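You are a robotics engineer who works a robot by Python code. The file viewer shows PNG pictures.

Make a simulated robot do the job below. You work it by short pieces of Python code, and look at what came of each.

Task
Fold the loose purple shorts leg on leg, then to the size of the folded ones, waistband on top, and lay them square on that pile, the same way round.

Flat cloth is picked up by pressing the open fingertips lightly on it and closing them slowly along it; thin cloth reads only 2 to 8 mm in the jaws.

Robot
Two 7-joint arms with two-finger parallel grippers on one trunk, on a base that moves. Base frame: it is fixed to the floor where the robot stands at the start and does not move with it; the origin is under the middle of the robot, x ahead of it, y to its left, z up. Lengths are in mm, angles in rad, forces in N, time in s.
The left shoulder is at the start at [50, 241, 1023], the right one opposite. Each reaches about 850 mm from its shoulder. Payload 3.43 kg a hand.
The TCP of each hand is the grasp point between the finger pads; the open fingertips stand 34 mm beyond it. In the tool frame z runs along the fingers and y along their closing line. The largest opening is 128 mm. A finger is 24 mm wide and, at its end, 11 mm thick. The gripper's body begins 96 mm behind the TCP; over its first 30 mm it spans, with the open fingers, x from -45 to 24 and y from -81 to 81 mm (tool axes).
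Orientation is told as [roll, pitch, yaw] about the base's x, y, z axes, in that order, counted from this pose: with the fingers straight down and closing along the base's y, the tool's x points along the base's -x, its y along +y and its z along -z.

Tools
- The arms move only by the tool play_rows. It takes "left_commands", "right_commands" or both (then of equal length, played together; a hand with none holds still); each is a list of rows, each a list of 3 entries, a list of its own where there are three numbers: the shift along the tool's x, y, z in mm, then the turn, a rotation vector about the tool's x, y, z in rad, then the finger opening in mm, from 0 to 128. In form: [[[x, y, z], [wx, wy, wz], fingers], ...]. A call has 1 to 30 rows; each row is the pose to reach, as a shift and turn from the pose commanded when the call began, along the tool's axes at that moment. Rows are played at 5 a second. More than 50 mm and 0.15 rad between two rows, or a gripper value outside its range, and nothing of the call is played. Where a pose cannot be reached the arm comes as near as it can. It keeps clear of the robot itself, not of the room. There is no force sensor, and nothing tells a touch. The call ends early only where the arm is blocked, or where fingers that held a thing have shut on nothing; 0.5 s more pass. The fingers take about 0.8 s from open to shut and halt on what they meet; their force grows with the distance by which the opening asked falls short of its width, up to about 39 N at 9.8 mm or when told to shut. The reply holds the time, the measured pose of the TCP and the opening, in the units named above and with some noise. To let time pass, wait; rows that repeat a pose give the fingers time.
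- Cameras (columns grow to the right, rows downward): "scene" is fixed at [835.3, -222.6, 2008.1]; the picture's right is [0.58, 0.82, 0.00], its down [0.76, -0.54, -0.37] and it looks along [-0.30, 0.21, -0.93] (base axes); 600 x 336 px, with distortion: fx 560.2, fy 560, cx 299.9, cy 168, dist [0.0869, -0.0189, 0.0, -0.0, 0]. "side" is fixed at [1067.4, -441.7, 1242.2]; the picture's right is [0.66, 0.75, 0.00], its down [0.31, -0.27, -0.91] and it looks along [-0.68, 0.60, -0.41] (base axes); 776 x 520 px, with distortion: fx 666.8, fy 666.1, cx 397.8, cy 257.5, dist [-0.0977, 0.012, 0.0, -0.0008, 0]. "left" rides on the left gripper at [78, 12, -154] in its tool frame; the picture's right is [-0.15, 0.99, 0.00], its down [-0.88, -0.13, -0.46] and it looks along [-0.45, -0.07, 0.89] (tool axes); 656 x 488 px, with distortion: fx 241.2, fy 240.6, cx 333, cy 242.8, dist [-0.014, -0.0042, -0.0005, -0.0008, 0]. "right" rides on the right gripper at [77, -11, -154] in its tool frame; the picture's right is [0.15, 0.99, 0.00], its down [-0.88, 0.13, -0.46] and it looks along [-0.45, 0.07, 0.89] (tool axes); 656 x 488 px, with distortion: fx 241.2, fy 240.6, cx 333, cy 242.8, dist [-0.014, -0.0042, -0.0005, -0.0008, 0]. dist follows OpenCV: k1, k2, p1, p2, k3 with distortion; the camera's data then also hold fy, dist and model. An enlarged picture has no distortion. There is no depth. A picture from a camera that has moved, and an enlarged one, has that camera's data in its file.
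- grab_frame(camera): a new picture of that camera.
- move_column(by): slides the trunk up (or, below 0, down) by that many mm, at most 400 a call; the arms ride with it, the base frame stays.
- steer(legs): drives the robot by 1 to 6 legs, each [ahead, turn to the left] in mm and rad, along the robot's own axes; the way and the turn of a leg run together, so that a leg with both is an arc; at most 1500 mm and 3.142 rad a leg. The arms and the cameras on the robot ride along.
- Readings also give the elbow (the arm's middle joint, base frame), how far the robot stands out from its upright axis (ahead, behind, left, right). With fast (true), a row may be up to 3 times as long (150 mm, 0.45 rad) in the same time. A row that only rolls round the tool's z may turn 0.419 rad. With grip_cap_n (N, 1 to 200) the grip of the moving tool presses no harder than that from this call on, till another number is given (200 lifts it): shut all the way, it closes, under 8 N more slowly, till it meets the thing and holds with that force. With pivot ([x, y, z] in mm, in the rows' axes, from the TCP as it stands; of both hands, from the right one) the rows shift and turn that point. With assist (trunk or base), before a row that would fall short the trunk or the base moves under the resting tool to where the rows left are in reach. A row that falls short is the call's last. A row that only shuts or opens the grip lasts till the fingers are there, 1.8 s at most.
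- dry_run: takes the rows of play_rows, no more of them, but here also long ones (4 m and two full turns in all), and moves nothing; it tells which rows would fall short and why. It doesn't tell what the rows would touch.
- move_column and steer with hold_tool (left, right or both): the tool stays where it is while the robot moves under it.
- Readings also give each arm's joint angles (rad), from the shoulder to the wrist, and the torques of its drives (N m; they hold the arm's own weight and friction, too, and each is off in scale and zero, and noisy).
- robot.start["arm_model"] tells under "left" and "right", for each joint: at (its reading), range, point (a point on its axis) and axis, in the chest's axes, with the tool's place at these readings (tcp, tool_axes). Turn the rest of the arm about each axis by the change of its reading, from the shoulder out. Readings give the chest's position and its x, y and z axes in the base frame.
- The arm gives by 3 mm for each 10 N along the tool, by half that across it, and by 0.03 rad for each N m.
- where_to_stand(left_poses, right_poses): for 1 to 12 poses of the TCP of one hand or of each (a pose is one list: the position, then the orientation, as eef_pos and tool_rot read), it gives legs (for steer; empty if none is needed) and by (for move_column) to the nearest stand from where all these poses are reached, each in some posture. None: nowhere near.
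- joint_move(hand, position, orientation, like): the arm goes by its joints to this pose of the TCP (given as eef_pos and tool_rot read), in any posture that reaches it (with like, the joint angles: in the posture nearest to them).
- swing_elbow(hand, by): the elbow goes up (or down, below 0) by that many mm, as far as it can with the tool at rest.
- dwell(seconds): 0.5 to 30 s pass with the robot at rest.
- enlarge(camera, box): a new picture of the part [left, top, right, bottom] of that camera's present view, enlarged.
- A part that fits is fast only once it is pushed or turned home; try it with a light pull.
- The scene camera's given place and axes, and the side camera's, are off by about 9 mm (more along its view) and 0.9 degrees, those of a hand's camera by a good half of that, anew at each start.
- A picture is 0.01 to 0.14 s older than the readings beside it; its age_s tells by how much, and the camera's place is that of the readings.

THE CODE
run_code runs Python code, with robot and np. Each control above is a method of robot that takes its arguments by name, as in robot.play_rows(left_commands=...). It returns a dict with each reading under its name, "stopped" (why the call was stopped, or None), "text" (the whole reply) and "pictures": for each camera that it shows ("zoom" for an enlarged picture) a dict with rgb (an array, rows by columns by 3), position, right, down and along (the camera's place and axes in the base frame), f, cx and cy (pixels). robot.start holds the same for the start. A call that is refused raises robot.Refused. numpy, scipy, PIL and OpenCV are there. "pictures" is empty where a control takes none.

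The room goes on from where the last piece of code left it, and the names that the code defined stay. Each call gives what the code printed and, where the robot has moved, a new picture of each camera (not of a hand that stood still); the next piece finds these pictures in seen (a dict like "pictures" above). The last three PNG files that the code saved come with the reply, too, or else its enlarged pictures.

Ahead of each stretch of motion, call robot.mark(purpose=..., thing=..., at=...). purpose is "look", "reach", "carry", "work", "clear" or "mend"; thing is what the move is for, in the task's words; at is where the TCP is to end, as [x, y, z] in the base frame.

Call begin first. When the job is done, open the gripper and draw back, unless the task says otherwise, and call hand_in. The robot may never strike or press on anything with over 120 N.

Request:
begin()

```text
The code runs in /workdir/runs/start0.
clock: 0.0
left_eef_pos: [337.8, 157.4, 1101.7]
left_tool_rot: [0.0, 0.0, 0.0]
left_width: 128.0
left_joint angles: [2.704, 0.583, -1.979, 1.689, 2.501, -1.77, 1.002]
left_joint torques: [8.54, -1.55, 3.27, -3.06, 0.06, 0.02, -0.09]
left_elbow: [171.0, 396.0, 1263.0]
right_eef_pos: [342.1, -149.0, 1103.3]
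right_tool_rot: [0.002, 0.0, 0.0]
right_width: 128.0
right_joint angles: [2.69, 0.555, -1.97, 1.663, -0.639, 1.766, -2.135]
right_joint torques: [8.36, -0.46, 3.39, -4.79, 0.11, -0.06, 0.02]
right_elbow: [176.0, -389.0, 1265.0]
trunk travel left (down, up): [-194.0, 207.0]
robot x, y, heading: [0.9, -2.7, 0.005]
stands out: [390.0, 280.0, 470.0, 460.0]
chest position: [-0.0, 0.0, 1022.6]
chest axes: [[1.0, 0.0, 0.0], [0.0, 1.0, 0.0], [0.0, 0.0, 1.0]]
at 0 s; pictures: scene, right, left, side
```

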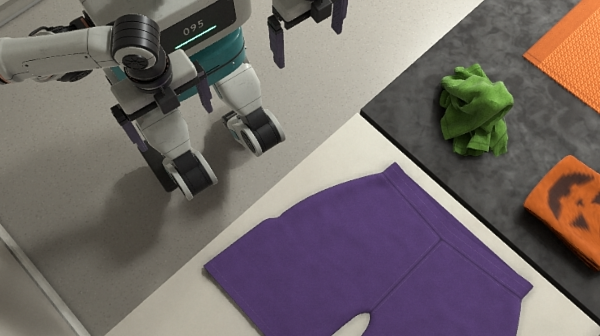

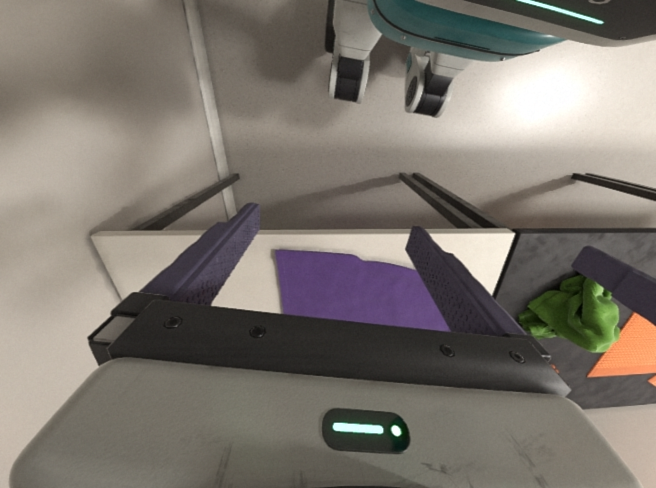

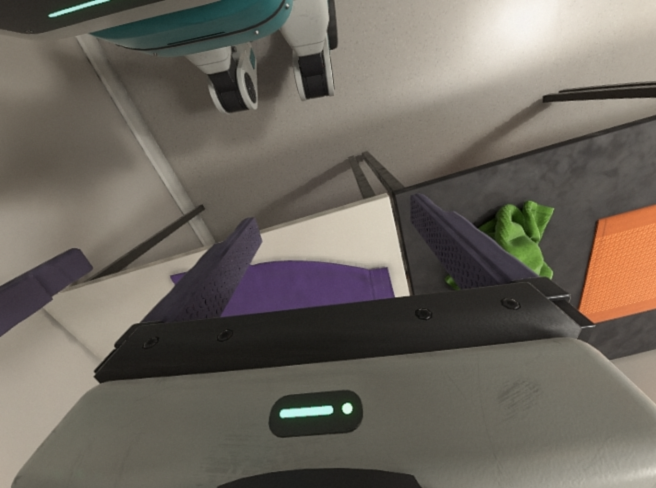

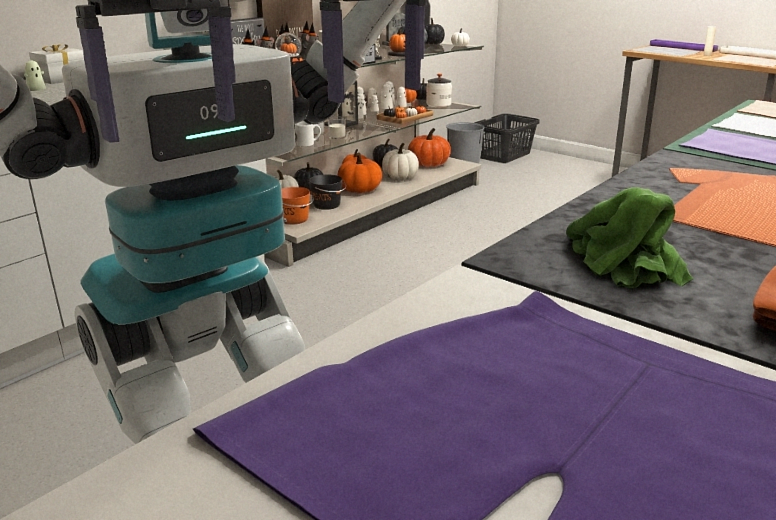

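```python
import numpy as np, cv2
from PIL import Image
s=robot.start
print(s.keys())
for k,v in s['pictures'].items():
    print(k,{a:(b if a!='rgb' else b.shape) for a,b in v.items()})
print(s['arm_model'])
for k in ['scene','side']:
    im=Image.fromarray(s['pictures'][k]['rgb']); im.resize((im.width*2,im.height*2),Image.LANCZOS).save(k+'.png')
```

```text
dict_keys(['stopped', 'text', 'clock', 'left_eef_pos', 'left_tool_rot', 'left_width', 'left_joint angles', 'left_joint torques', 'left_elbow', 'right_eef_pos', 'right_tool_rot', 'right_width', 'right_joint angles', 'right_joint torques', 'right_elbow', 'trunk travel left (down, up)', 'robot x, y, heading', 'stands out', 'chest position', 'chest axes', 'pictures', 'arm_model'])
scene {'position': array([ 835.3, -222.6, 2008.1]), 'right': array([0.5763, 0.8173, 0.    ]), 'down': array([ 0.7604, -0.5362, -0.3665]), 'along': array([-0.2995,  0.2112, -0.9304]), 'f': 560.2, 'cx': 299.9, 'cy': 168.0, 'fy': 560.0, 'dist': array([ 0.0869, -0.0189,  0.    , -0.    ,  0.    ]), 'model': 'radial', 'age_s': 0.061, 'rgb': (336, 600, 3)}
right {'position': array([ 264.2, -159.3, 1256.1]), 'right': array([-0.1462,  0.9892,  0.0013]), 'down': array([0.8808, 0.1296, 0.4555]), 'along': array([ 0.4504,  0.0678, -0.8902]), 'f': 241.2, 'cx': 333.0, 'cy': 242.8, 'fy': 240.6, 'dist': array([-0.014 , -0.0042, -0.0005, -0.0008,  0.    ]), 'model': 'radial', 'age_s': 0.043, 'rgb': (488, 656, 3)}
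left {'position': array([ 261. ,  169.2, 1255.1]), 'right': array([ 0.1466,  0.9892, -0.0012]), 'down': array([ 0.8804, -0.1299,  0.4561]), 'along': array([ 0.451 , -0.0679, -0.8899]), 'f': 241.2, 'cx': 333.0, 'cy': 242.8, 'fy': 240.6, 'dist': array([-0.014 , -0.0042, -0.0005, -0.0008,  0.    ]), 'model': 'radial', 'age_s': 0.05, 'rgb': (488, 656, 3)}
side {'position': array([1067.4, -441.7, 1242.2]), 'right': array([0.6614, 0.75  , 0.    ]), 'down': array([ 0.3096, -0.273 , -0.9108]), 'along': array([-0.6832,  0.6024, -0.4128]), 'f': 666.8, 'cx': 397.8, 'cy': 257.5, 'fy': 666.1, 'dist': array([-0.0977,  0.012 ,  0.    , -0.0008,  0.    ]), 'model': 'radial', 'age_s': 0.065, 'rgb': (520, 776, 3)}
{'left': {'at': [2.70386, 0.58242, -1.97885, 1.68983, 2.50036, -1.76889, 1.00252], 'range': [[-1.15192, 2.96706], [-0.40143, 2.56563], [-2.56563, 2.56563], [0.03491, 2.51327], [-2.86234, 2.86234], [-2.00713, 2.00713], [-3.00197, 3.00197]], 'point': [[50.0, 176.8, 0.0], [50.0, 241.2, 0.0], [82.9, 292.3, 70.3], [171.2, 396.4, 240.3], [230.2, 326.1, 274.9], [337.8, 157.5, 315.2], [337.8, 157.5, 260.2]], 'axis': [[0.0, -1.0, 0.0], [-0.9057, 0.0, 0.4238], [-0.3539, -0.5501, -0.7564], [0.7388, 0.3315, -0.5868], [-0.5274, 0.8264, -0.1973], [-0.843, -0.5379, 0.0004], [0.0001, 0.0006, 1.0]], 'slides': [False, False, False, False, False, False, False], 'tcp': [337.8, 157.4, 79.2], 'tool_axes': [[-1.0, 0.0004, 0.0001], [0.0004, 1.0, -0.0006], [-0.0001, -0.0006, -1.0]]}, 'right': {'at': [2.68973, 0.55519, -1.96995, 1.66312, -0.63931, 1.76627, -2.13489], 'range': [[-1.15192, 2.96706], [-0.40143, 2.56563], [-2.56563, 2.56563], [0.03491, 2.51327], [-2.86234, 2.86234], [-2.00713, 2.00713], [-3.00197, 3.00197]], 'point': [[50.0, -176.7, 0.0], [50.0, -241.1, 0.0], [84.5, -290.2, 71.1], [176.3, -388.9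, 242.4], [235.1, -318.4, 276.8], [342.2, -149.4, 316.7], [342.2, -149.3, 261.7]], 'axis': [[0.0, -1.0, 0.0], [0.8996, 0.0, -0.4366], [0.3711, -0.527, 0.7646], [-0.7394, 0.3303, 0.5866], [0.5251, 0.8283, 0.1955], [-0.8448, 0.5351, 0.0017], [-0.0008, 0.002, -1.0]], 'slides': [False, False, False, False, False, False, False], 'tcp': [342.0, -149.0, 80.7], 'tool_axes': [[-1.0, 0.0006, 0.0008], [0.0006, 1.0, 0.002], [-0.0008, 0.002, -1.0]]}}
at 0 s; pictures: scene.png, side.png
```

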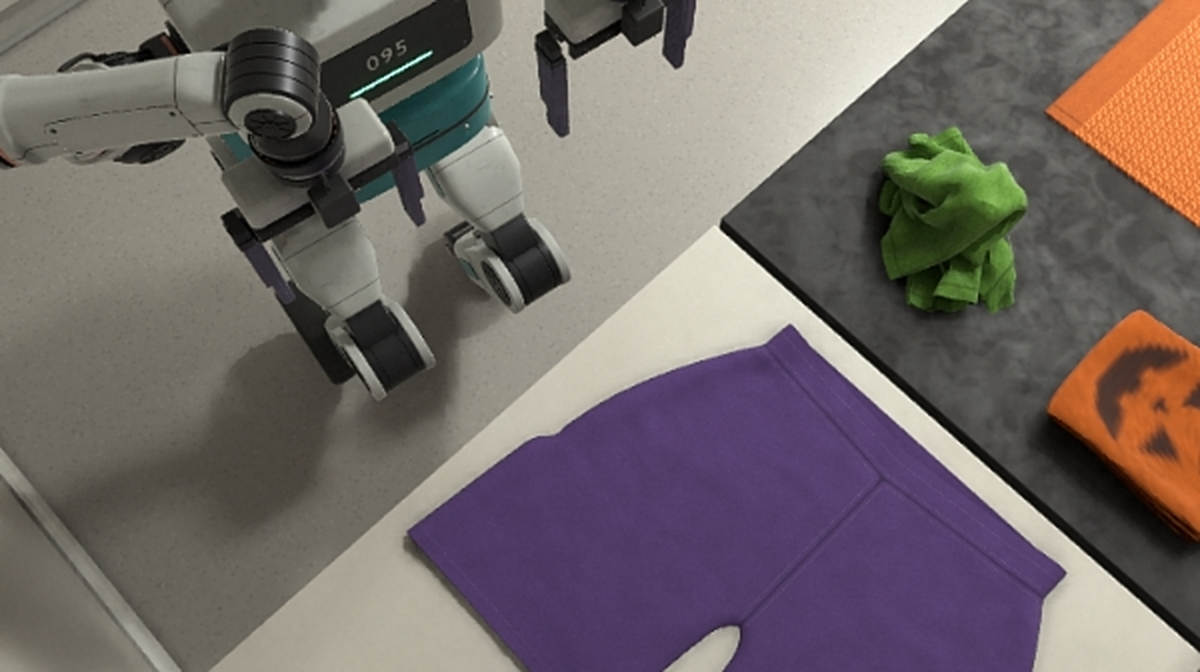

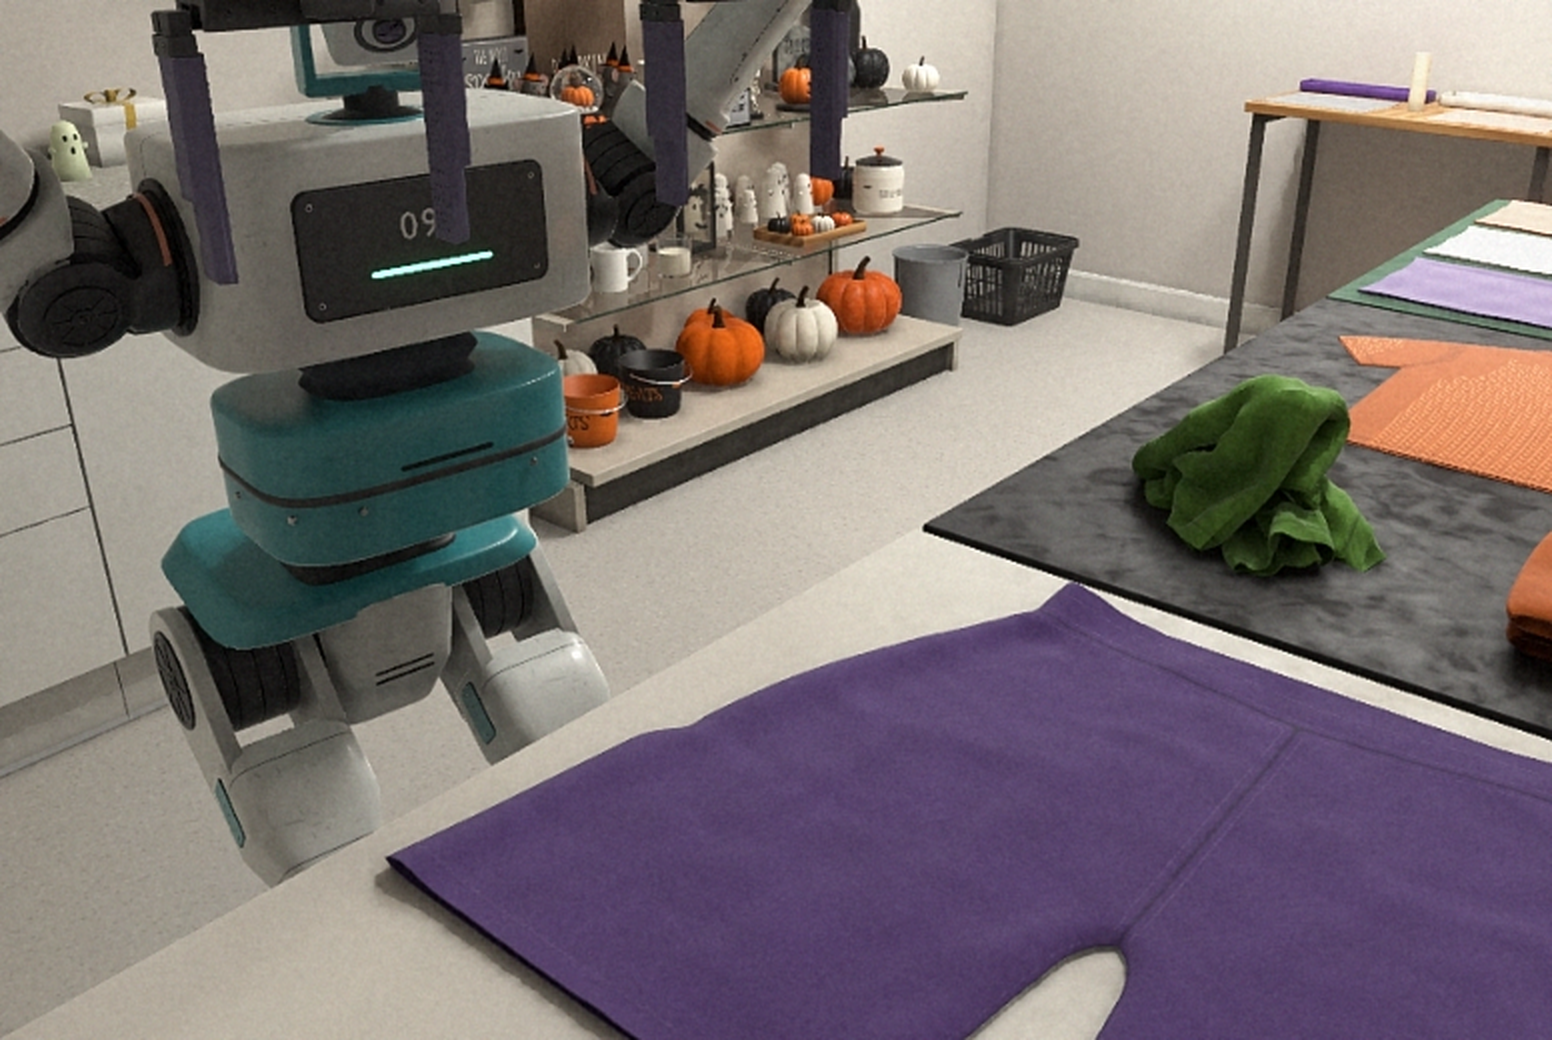

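```python
def K(c): return np.array([[c['f'],0,c['cx']],[0,c.get('fy',c['f']),c['cy']],[0,0,1.]])
def D(c): return np.array(c.get('dist',np.zeros(5)),float)
def Rm(c): return np.array([c['right'],c['down'],c['along']],float)
def ray(c,p):
    u=cv2.undistortPointsIter(np.array([[p]],float),K(c),D(c),None,None,(3,100,1e-9))[0,0]
    d=Rm(c).T@np.array([u[0],u[1],1.]); return np.array(c['position'],float),d/np.linalg.norm(d)
def onz(c,p,z):
    o,d=ray(c,p); return o+d*(z-o[2])/d[2]
def tri(obs):
    A=np.zeros((3,3));b=np.zeros(3)
    for c,p in obs:
        o,d=ray(c,p);M=np.eye(3)-np.outer(d,d);A+=M;b+=M@o
    X=np.linalg.solve(A,b)
    return X,[round(float(np.linalg.norm(np.cross(X-ray(c,p)[0],ray(c,p)[1]))),1) for c,p in obs]
def proj(c,X):
    X=np.atleast_2d(np.array(X,float)); P=(X-c['position'])@Rm(c).T
    x=P[:,0]/P[:,2];y=P[:,1]/P[:,2];k=D(c);r2=x*x+y*y
    rad=1+k[0]*r2+k[1]*r2**2+k[4]*r2**3
    xd=x*rad+2*k[2]*x*y+k[3]*(r2+2*x*x); yd=y*rad+k[2]*(r2+2*y*y)+2*k[3]*x*y
    out=np.stack([xd*c['f']+c['cx'],yd*c.get('fy',c['f'])+c['cy']],1)
    out[(P[:,2]<=0)|(r2>5)]=-1000
    return out
def top(c,z,x0=350,x1=1200,y0=-600,y1=600,sc=1.0,grid=100):
    # picture: up=+x, left=+y
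    xs=np.arange(x1,x0,-1/sc); ys=np.arange(y1,y0,-1/sc)
    X,Y=np.meshgrid(xs,ys,indexing='ij')
    uv=proj(c,np.stack([X.ravel(),Y.ravel(),np.full(X.size,z)],1)).astype(np.float32)
    im=cv2.remap(np.ascontiguousarray(c['rgb']),uv[:,0].reshape(X.shape),uv[:,1].reshape(X.shape),cv2.INTER_CUBIC)
    if grid:
        ov=im.copy()
        for x in range(int(np.ceil(x0/grid))*grid,int(x1),grid):
            r=int((x1-x)*sc); cv2.line(ov,(0,r),(im.shape[1],r),(0,255,255),1); cv2.putText(im,str(x),(2,r-2),0,0.4,(255,255,0),1);cv2.putText(ov,str(x),(2,r-2),0,0.4,(255,255,0),1)
        for y in range(int(np.ceil(y0/grid))*grid,int(y1),grid):
            q=int((y1-y)*sc); cv2.line(ov,(q,0),(q,im.shape[0]),(0,255,255),1); cv2.putText(im,str(y),(q+2,12),0,0.4,(255,255,0),1);cv2.putText(ov,str(y),(q+2,12),0,0.4,(255,255,0),1)
        im=cv2.addWeighted(im,0.7,ov,0.3,0)
    return im
def save(im,n): Image.fromarray(im).save(n)
P0=s['pictures']; SC=P0['scene'];SD=P0['side']
h=lambda x,y:(x/2-0.25,y/2-0.25)
print('waist near',tri([(SC,h(792,324)),(SD,h(1076,582))]))
print('hem near',tri([(SC,h(407,533)),(SD,h(387,858))]))
print('crotch',tri([(SC,h(738,626)),(SD,h(1118,948))]))
print('seam T',tri([(SC,h(883,478)),(SD,h(1300,729))]))
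print('dark corner',tri([(SC,h(722,219)),(SD,h(924,524))]))
print('hem near w R',tri([(SC,h(407,533)),(SD,h(387,858)),(P0['right'],(274,249))]))
print('waist near w L',tri([(SC,h(792,324)),(SD,h(1076,582)),(P0['left'],(388,267))]))
print('dark corner',tri([(SC,h(722,219)),(SD,h(924,524)),(P0['left'],(394,191)),(P0['right'],(516,229))]))
for n,c,b in [('a','scene',[480,130,600,280]),('b','side',[660,240,776,380])]:
    r=robot.enlarge(camera=c,box=b)
```

```text
waist near (array([573.61994337, 240.70032103, 819.50319187]), [9.2, 9.2])
hem near (array([ 515.58874966, -244.81575054,  800.9777004 ]), [6.0, 6.0])
crotch (array([801.41170611, -13.6904023 , 798.8593511 ]), [7.5, 7.5])
seam T (array([768.21179135, 210.13962254, 806.82646838]), [7.2, 7.2])
dark corner (array([411.24895818, 263.53403947, 800.58708009]), [6.3, 6.3])
hem near w R (array([ 520.9030642 , -246.00295533,  808.20113438]), [7.2, 6.2, 2.3])
waist near w L (array([567.84802752, 246.49906137, 810.59767686]), [8.5, 11.6, 4.2])
dark corner (array([406.67486432, 266.07063851, 791.83625259]), [4.6, 9.9, 6.0, 8.6])
at 0 s; pictures: 002_zoom.png, 003_zoom.png
```

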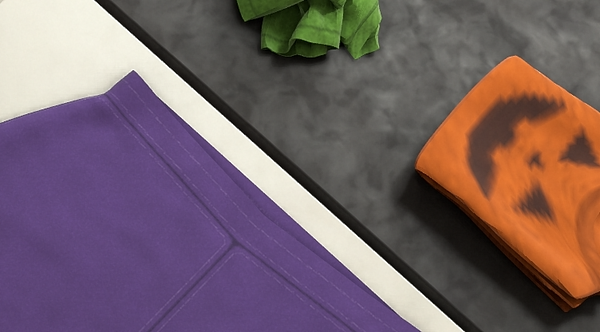

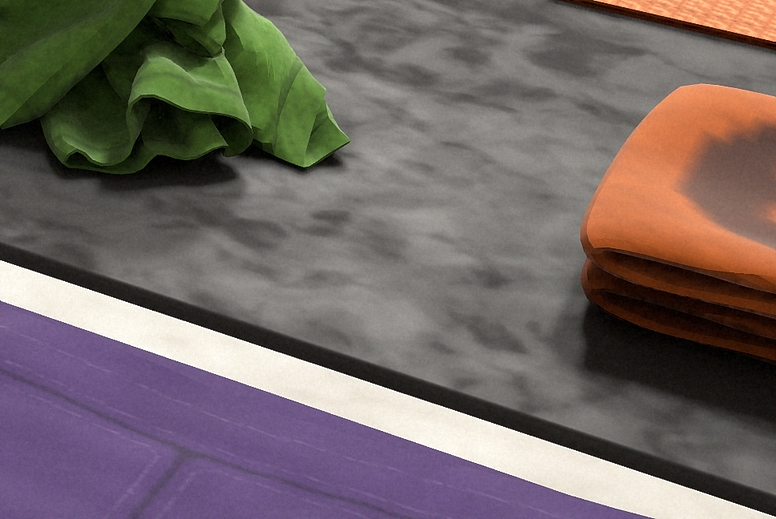

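```python
save(top(SC,800,x0=300,x1=1200,y0=-600,y1=800,sc=0.9),'t1.png')
save(top(SD,800,x0=300,x1=1200,y0=-600,y1=800,sc=0.9),'t2.png')
a=np.hstack([cv2.resize(P0[k]['rgb'],None,fx=1.4,fy=1.4,interpolation=cv2.INTER_CUBIC) for k in ['right','left']]); save(a,'t3.png')
```

```text
at 0 s; pictures: t1.png, t2.png, t3.png
```

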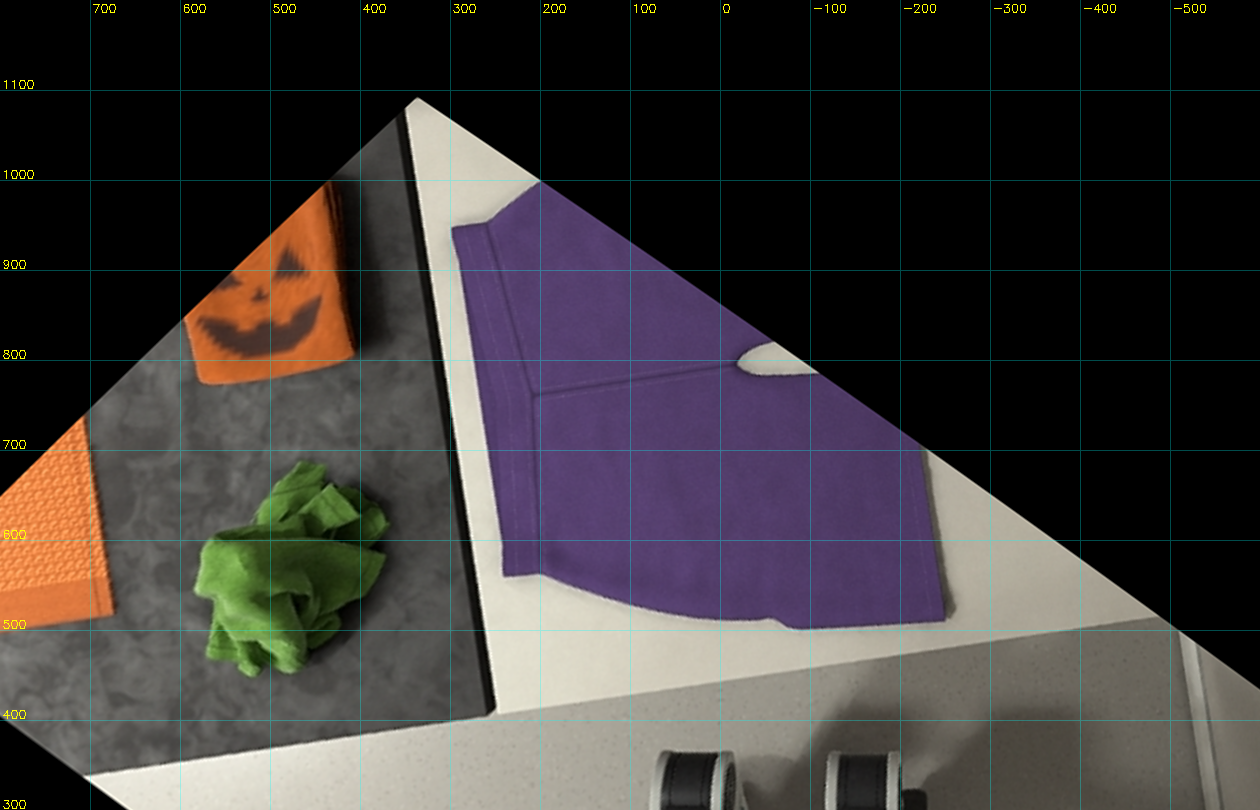

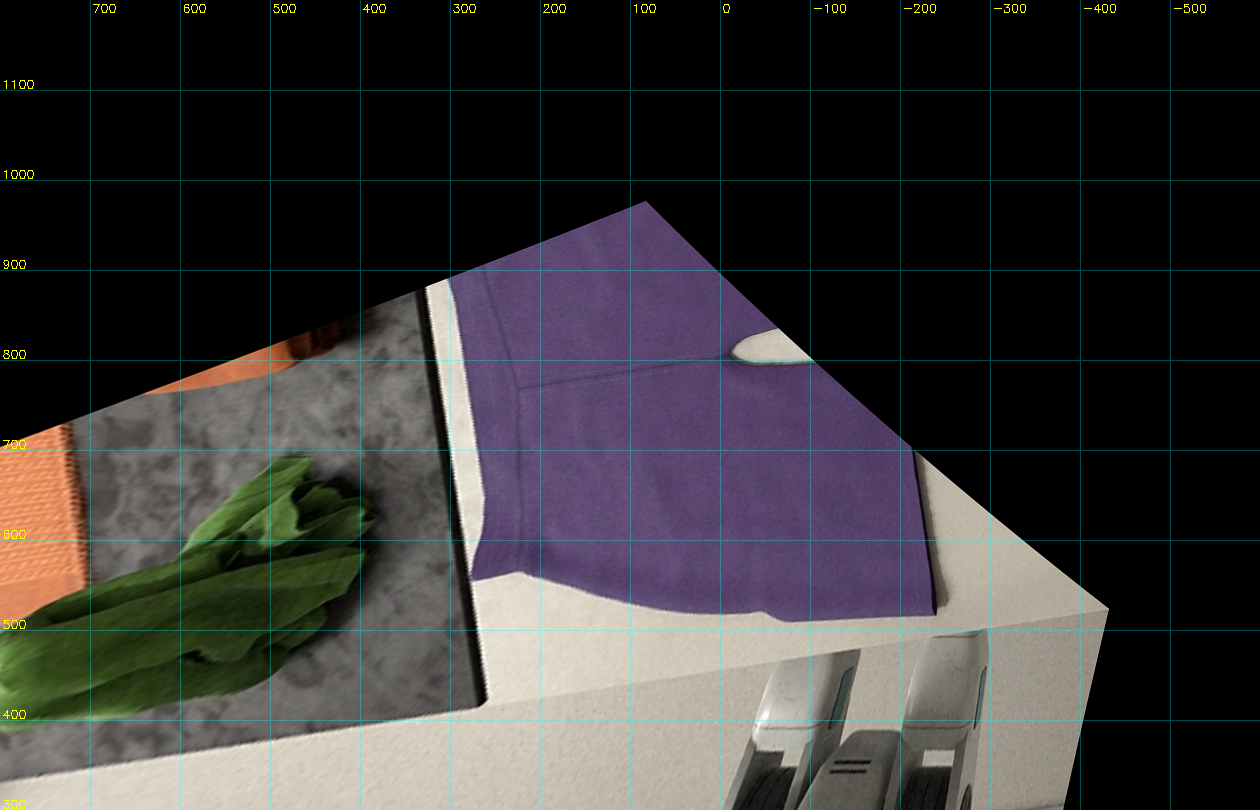

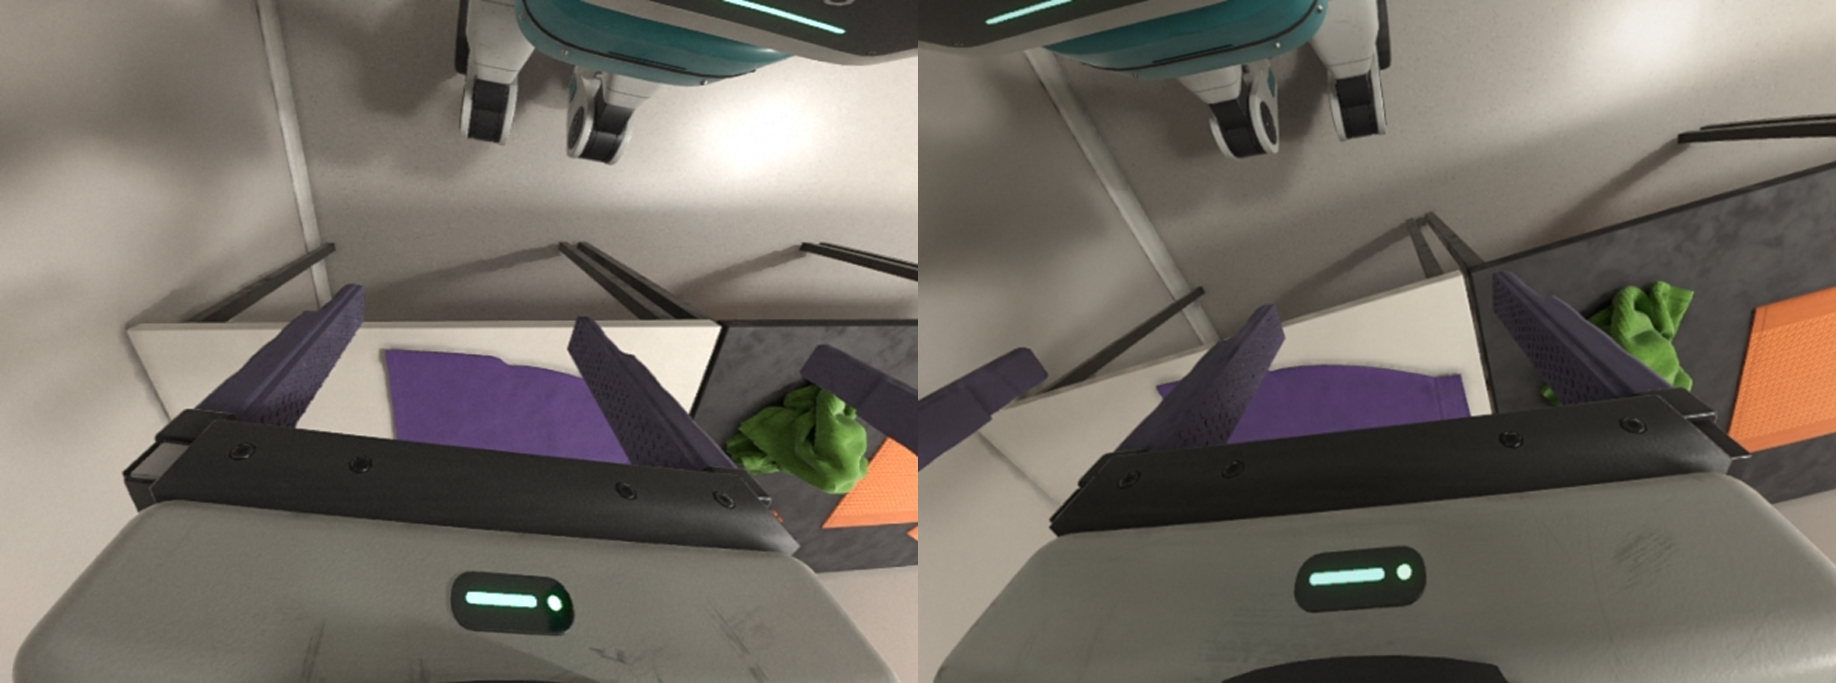

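```python
from scipy.spatial.transform import Rotation as Rot, Slerp
R0=np.diag([-1.,1,-1])
def RR(rpy): return Rot.from_euler('xyz',rpy).as_matrix()@R0
def RPY(R): return Rot.from_matrix(R@R0.T).as_euler('xyz')
last=s
cmd={h_:[np.array(s[h_+'_eef_pos'],float),RR(s[h_+'_tool_rot']),128.] for h_ in ['left','right']}
def sync(r,hands=('left','right')):
    for h_ in hands:
        cmd[h_][0]=np.array(r[h_+'_eef_pos'],float); cmd[h_][1]=RR(r[h_+'_tool_rot'])
def torows(h_,poses):
    p0,Rc,_=cmd[h_]
    return [[(Rc.T@(np.array(p)-p0)).round(2).tolist(),Rot.from_matrix(Rc.T@R).as_rotvec().round(4).tolist(),float(round(w,1))] for p,R,w in poses]
def seg(a,b,n,ease=False):
    sl=Slerp([0,1],Rot.from_matrix([a[1],b[1]])); out=[]
    for i in range(1,n+1):
        t=i/n
        if ease: t=0.5*t+0.5*(3*t*t-2*t**3)
        out.append([np.array(a[0])*(1-t)+np.array(b[0])*t,sl(t).as_matrix(),a[2]*(1-t)+b[2]*t])
    return out
def show(r):
    for h_ in ['left','right']:
        if h_+'_eef_pos' in r:
            print(h_,r[h_+'_eef_pos'],r[h_+'_tool_rot'],'w',r[h_+'_width'],'| cmd',cmd[h_][0].round(1),RPY(cmd[h_][1]).round(3),'| q',r[h_+'_joint angles'],'tq',r[h_+'_joint torques'],'elbow',r[h_+'_elbow'])
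    print('stopped',r['stopped'],'base',r.get('robot x, y, heading'),'chest',r.get('chest position'),'out',r.get('stands out'),'t',r.get('clock'))
def play(L=None,R=None,quiet=False,**kw):
    global last
    a={}
    if L: a['left_commands']=torows('left',L)
    if R: a['right_commands']=torows('right',R)
    r=robot.play_rows(**a,**kw)
    if L: cmd['left']=[np.array(L[-1][0],float),L[-1][1],L[-1][2]]
    if R: cmd['right']=[np.array(R[-1][0],float),R[-1][1],R[-1][2]]
    last=r
    if not quiet or r['stopped']: show(r)
    if r['stopped']: print(r['text'])
    return r
def dry(L=None,R=None):
    a={}
    if L: a['left_commands']=torows('left',L)
    if R: a['right_commands']=torows('right',R)
    r=robot.dry_run(**a); return r['text']
L=seg(cmd['left'],[[520,220,1170],RR([0,-0.45,0.1]),90],7,True)
R=seg(cmd['right'],[[510,-230,1170],RR([0,-0.45,0.0]),90],7,True)
print(dry(L,R))
```

```text
every row is in reach
at 0 s; pictures: scene, side
```

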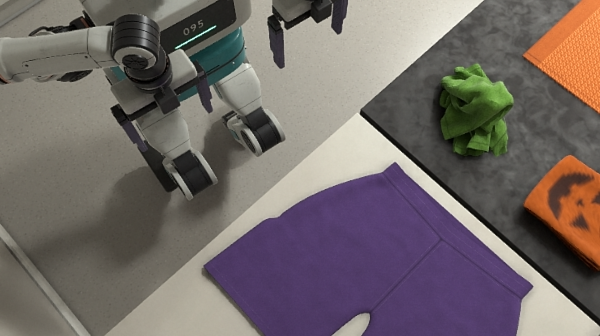

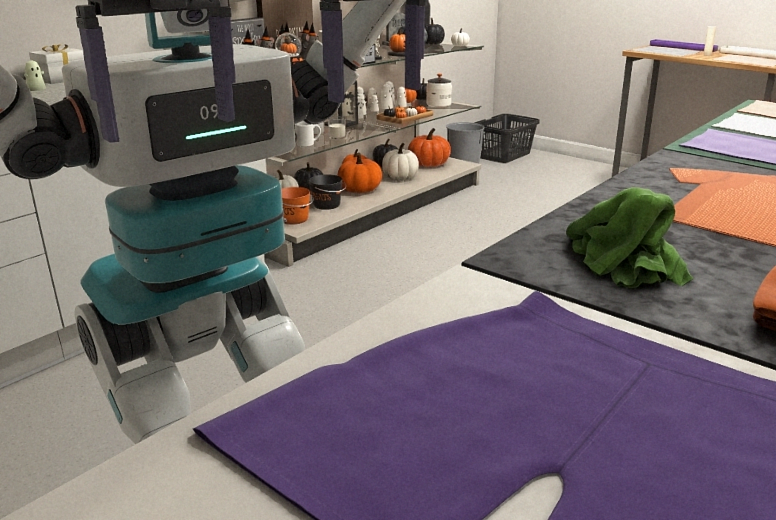

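```python
L=seg(cmd['left'],[[520,220,1150],RR([0,-0.45,0.1]),128],7,True)
R=seg(cmd['right'],[[510,-230,1150],RR([0,-0.45,0.0]),128],7,True)
robot.mark(purpose='look',thing='purple shorts and the pile of folded shorts',at=[520,220,1150])
r=play(L,R)
P1=r['pictures']
```

```text
left [520.2, 220.6, 1149.6] [-0.004, -0.447, 0.099] w 128.0 | cmd [ 520.  220. 1150.] [ 0.   -0.45  0.1 ] | q [2.606, 0.538, -2.058, 1.344, 2.059, -1.571, 0.764] tq [11.69, -1.99, 3.83, -2.54, -0.35, 0.51, -0.06] elbow [198.0, 385.0, 1255.0]
right [510.2, -230.5, 1150.5] [0.0, -0.447, -0.003] w 128.0 | cmd [ 510. -230. 1150.] [ 0.   -0.45  0.  ] | q [2.615, 0.604, -2.032, 1.388, -1.082, 1.576, -2.47] tq [10.58, -1.65, 3.98, -3.68, -0.33, -0.55, 0.05] elbow [191.0, -403.0, 1247.0]
stopped None base [0.9, -2.7, 0.005] chest [-0.0, 0.1, 1022.5] out [550.0, 280.0, 460.0, 480.0] t 1.9
at 2 s; pictures: scene, right, left, side
```

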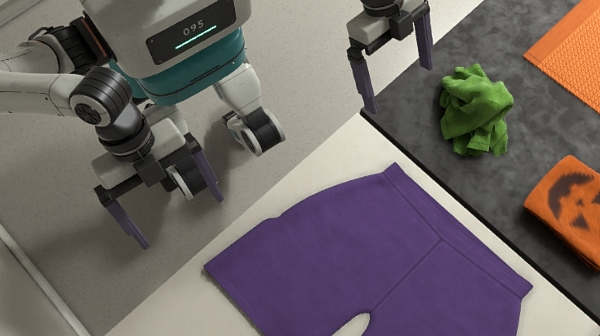

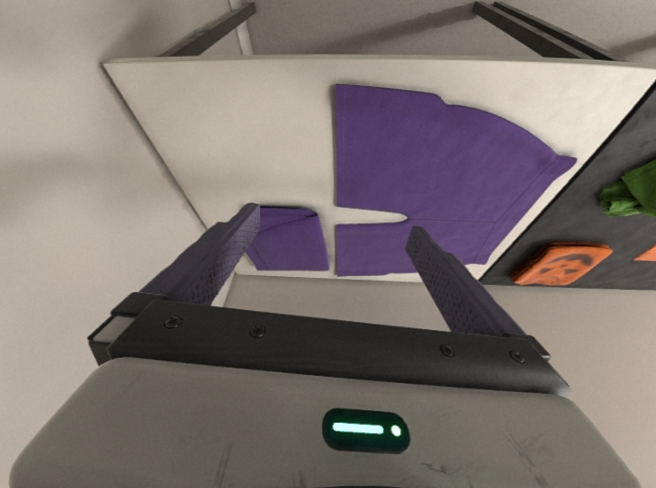

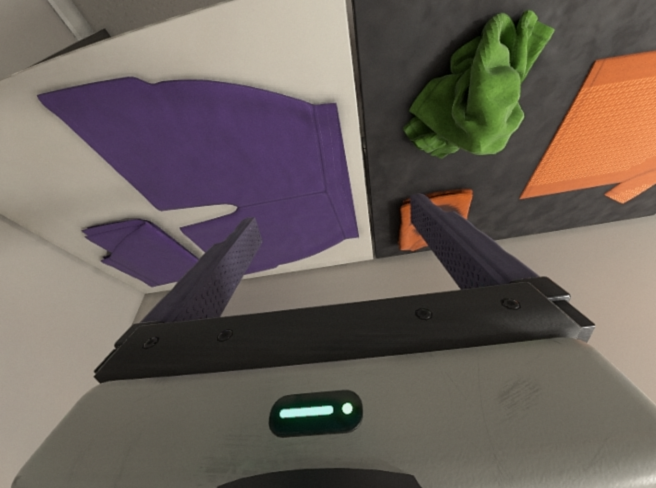

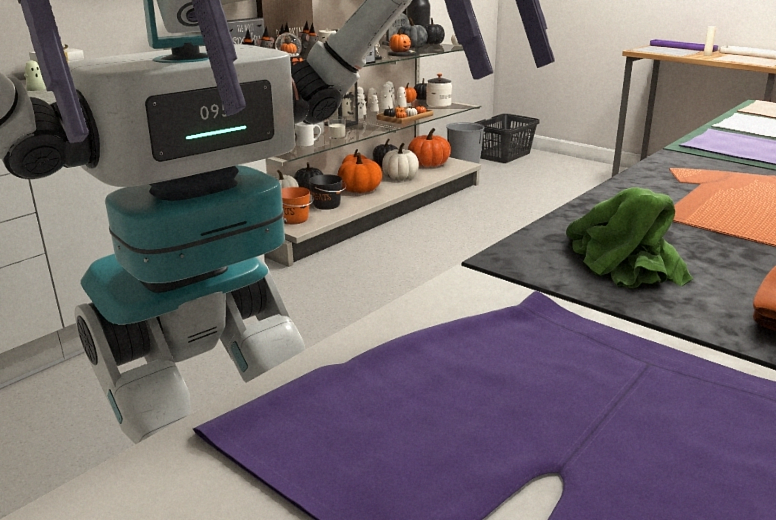

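```python
Z1=robot.enlarge(camera='right',box=[225,190,345,280])['pictures']['zoom']
Z2=robot.enlarge(camera='left',box=[70,200,210,304])['pictures']['zoom']
print({k:v for k,v in Z1.items() if k!='rgb'},Z1['rgb'].shape)
save(Z1['rgb'],'z1.png');save(Z2['rgb'],'z2.png')
a=top(P1['right'],800,x0=350,x1=1300,y0=-850,y1=500,sc=0.7); b=top(P1['left'],800,x0=350,x1=1300,y0=-850,y1=500,sc=0.7)
save(np.vstack([a,b]),'t1.png')
```

```text
{'position': array([ 373.4, -240.2, 1254.8]), 'right': array([-0.1292,  0.9895, -0.0638]), 'down': array([0.5979, 0.129 , 0.7911]), 'along': array([ 0.7911,  0.0641, -0.6084]), 'f': 1303.6, 'cx': 588.1, 'cy': 286.6, 'age_s': 0.044} (489, 656, 3)
Traceback (most recent call last):
  File "code6", line 6, in <module>
    a=top(P1['right'],800,x0=350,x1=1300,y0=-850,y1=500,sc=0.7); b=top(P1['left'],800,x0=350,x1=1300,y0=-850,y1=500,sc=0.7)
          ~~^^^^^^^^^
KeyError: 'right'
at 2 s; pictures: z1.png, z2.png
```

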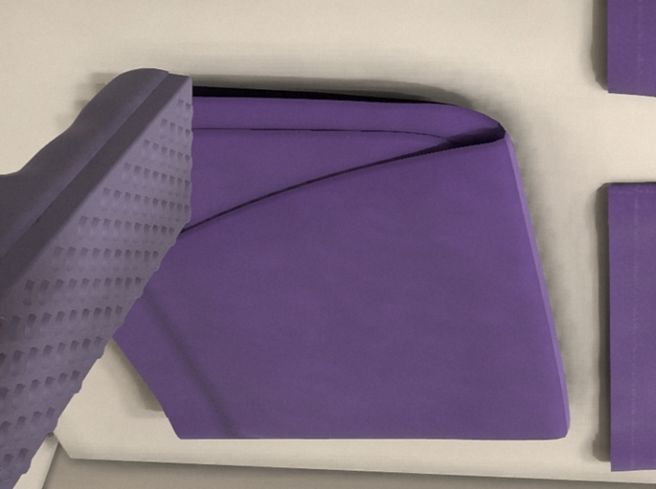

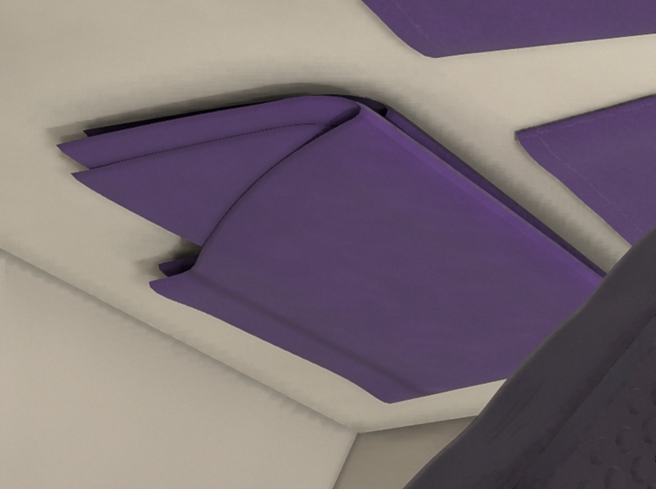

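```python
P1=dict(seen); print(P1.keys())
for k in ['left','right']:
    if k not in P1: P1[k]=robot.grab_frame(camera=k)['pictures'][k]
a=top(P1['right'],800,x0=350,x1=1300,y0=-850,y1=500,sc=0.9); b=top(P1['left'],800,x0=350,x1=1300,y0=-850,y1=500,sc=0.9)
save(a,'t1.png');save(b,'t2.png')
a=top(Z1,830,x0=750,x1=1250,y0=-650,y1=-100,sc=1.5,grid=50); b=top(Z2,830,x0=750,x1=1250,y0=-650,y1=-100,sc=1.5,grid=50)
save(np.hstack([a,b]),'t3.png')
```

```text
dict_keys(['scene', 'right', 'left', 'side'])
at 2 s; pictures: t1.png, t2.png, t3.png
```

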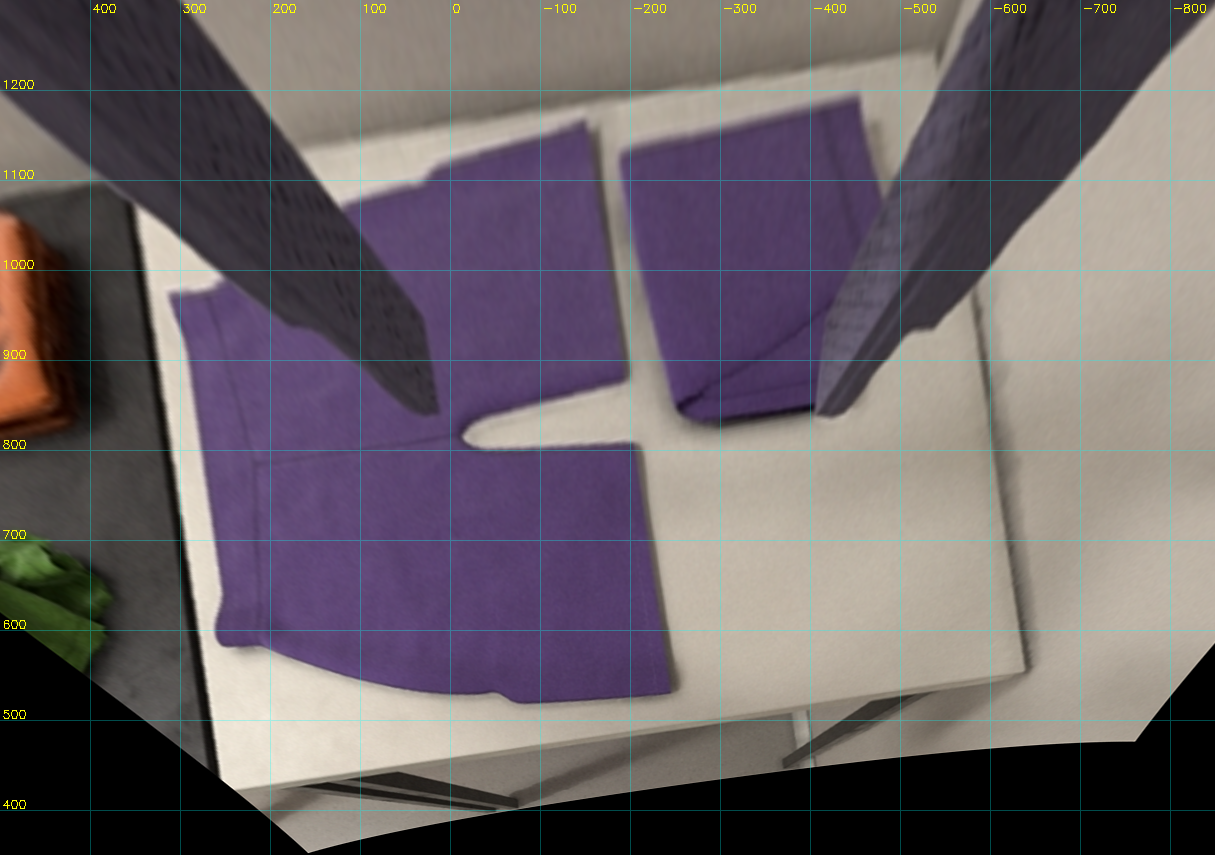

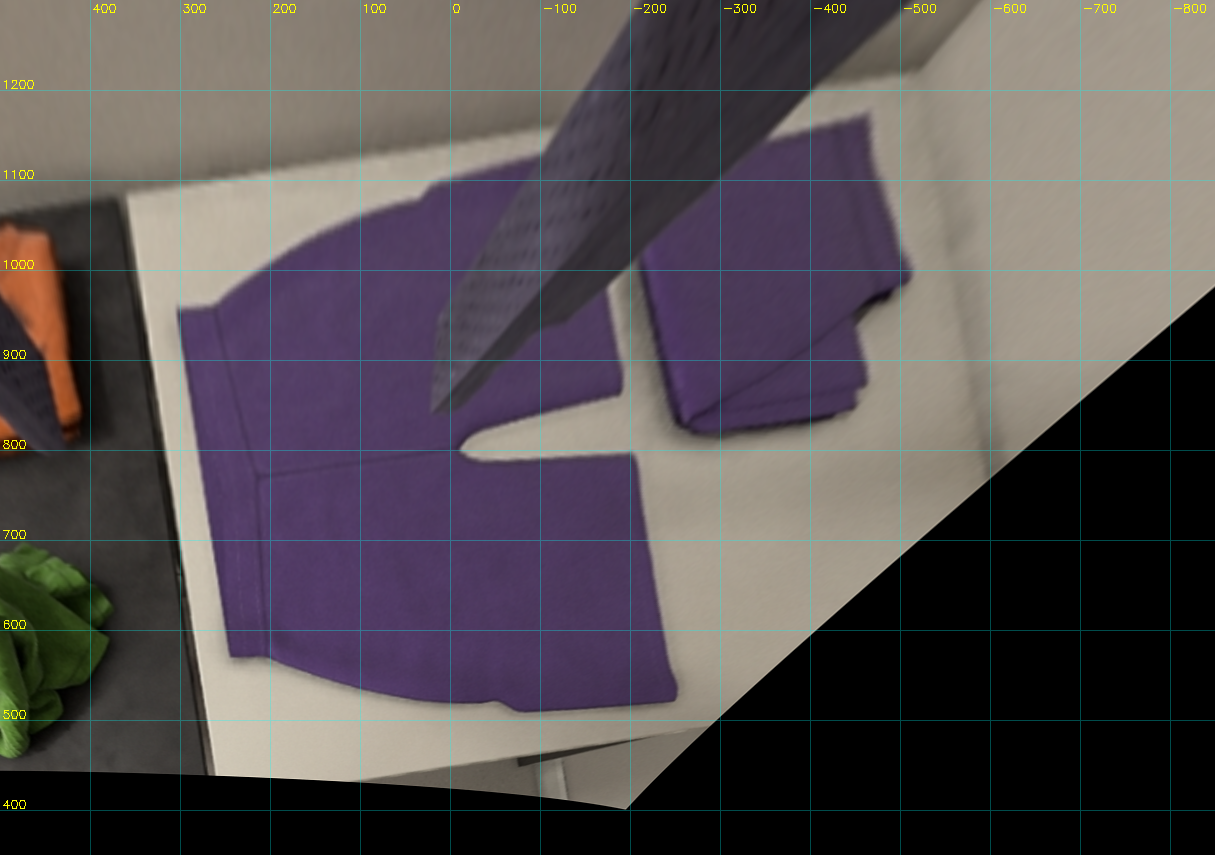

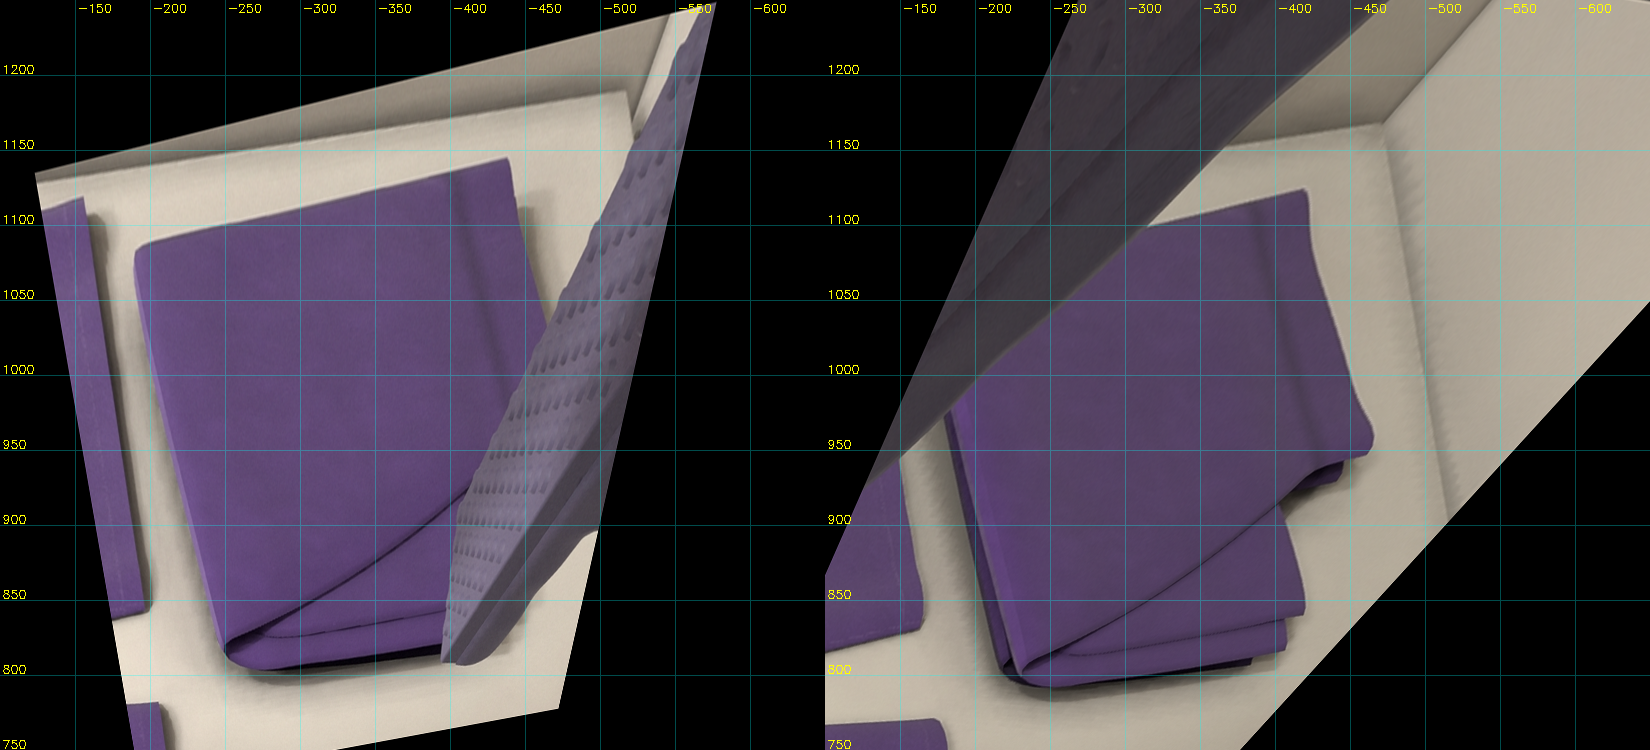

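```python
ZA=robot.enlarge(camera='scene',box=[90,0,330,210])['pictures']['zoom']
ZB=robot.enlarge(camera='side',box=[30,20,390,460])['pictures']['zoom']
save(cv2.resize(ZA['rgb'],None,fx=2,fy=2,interpolation=cv2.INTER_CUBIC),'z1.png');save(cv2.resize(ZB['rgb'],None,fx=2,fy=2,interpolation=cv2.INTER_CUBIC),'z2.png')
print(ZA['rgb'].shape,ZB['rgb'].shape)
TH=0.138
U=np.array([np.cos(TH),np.sin(TH),0]);V=np.array([-np.sin(TH),np.cos(TH),0]);Zv=np.array([0,0,1.])
def W(u,v,z): return U*u+V*v+Zv*z
def T(p): p=np.array(p,float); return np.array([p@U,p@V,p[2]])
r=robot.where_to_stand(left_poses=[list(W(960,130,825))+[0,-0.5,TH],list(W(620,130,830))+[0,-0.8,TH]],right_poses=[list(W(1060,-270,825))+[0,-0.7,TH],list(W(520,-270,830))+[0,-0.8,TH]])
print({k:v for k,v in r.items() if k!='pictures'})
```

```text
(332, 600, 3) (519, 776, 3)
{'stopped': None, 'text': 'legs: None\nby: None', 'legs': None, 'by': None}
at 2 s; pictures: scene, side, z1.png, z2.png
```

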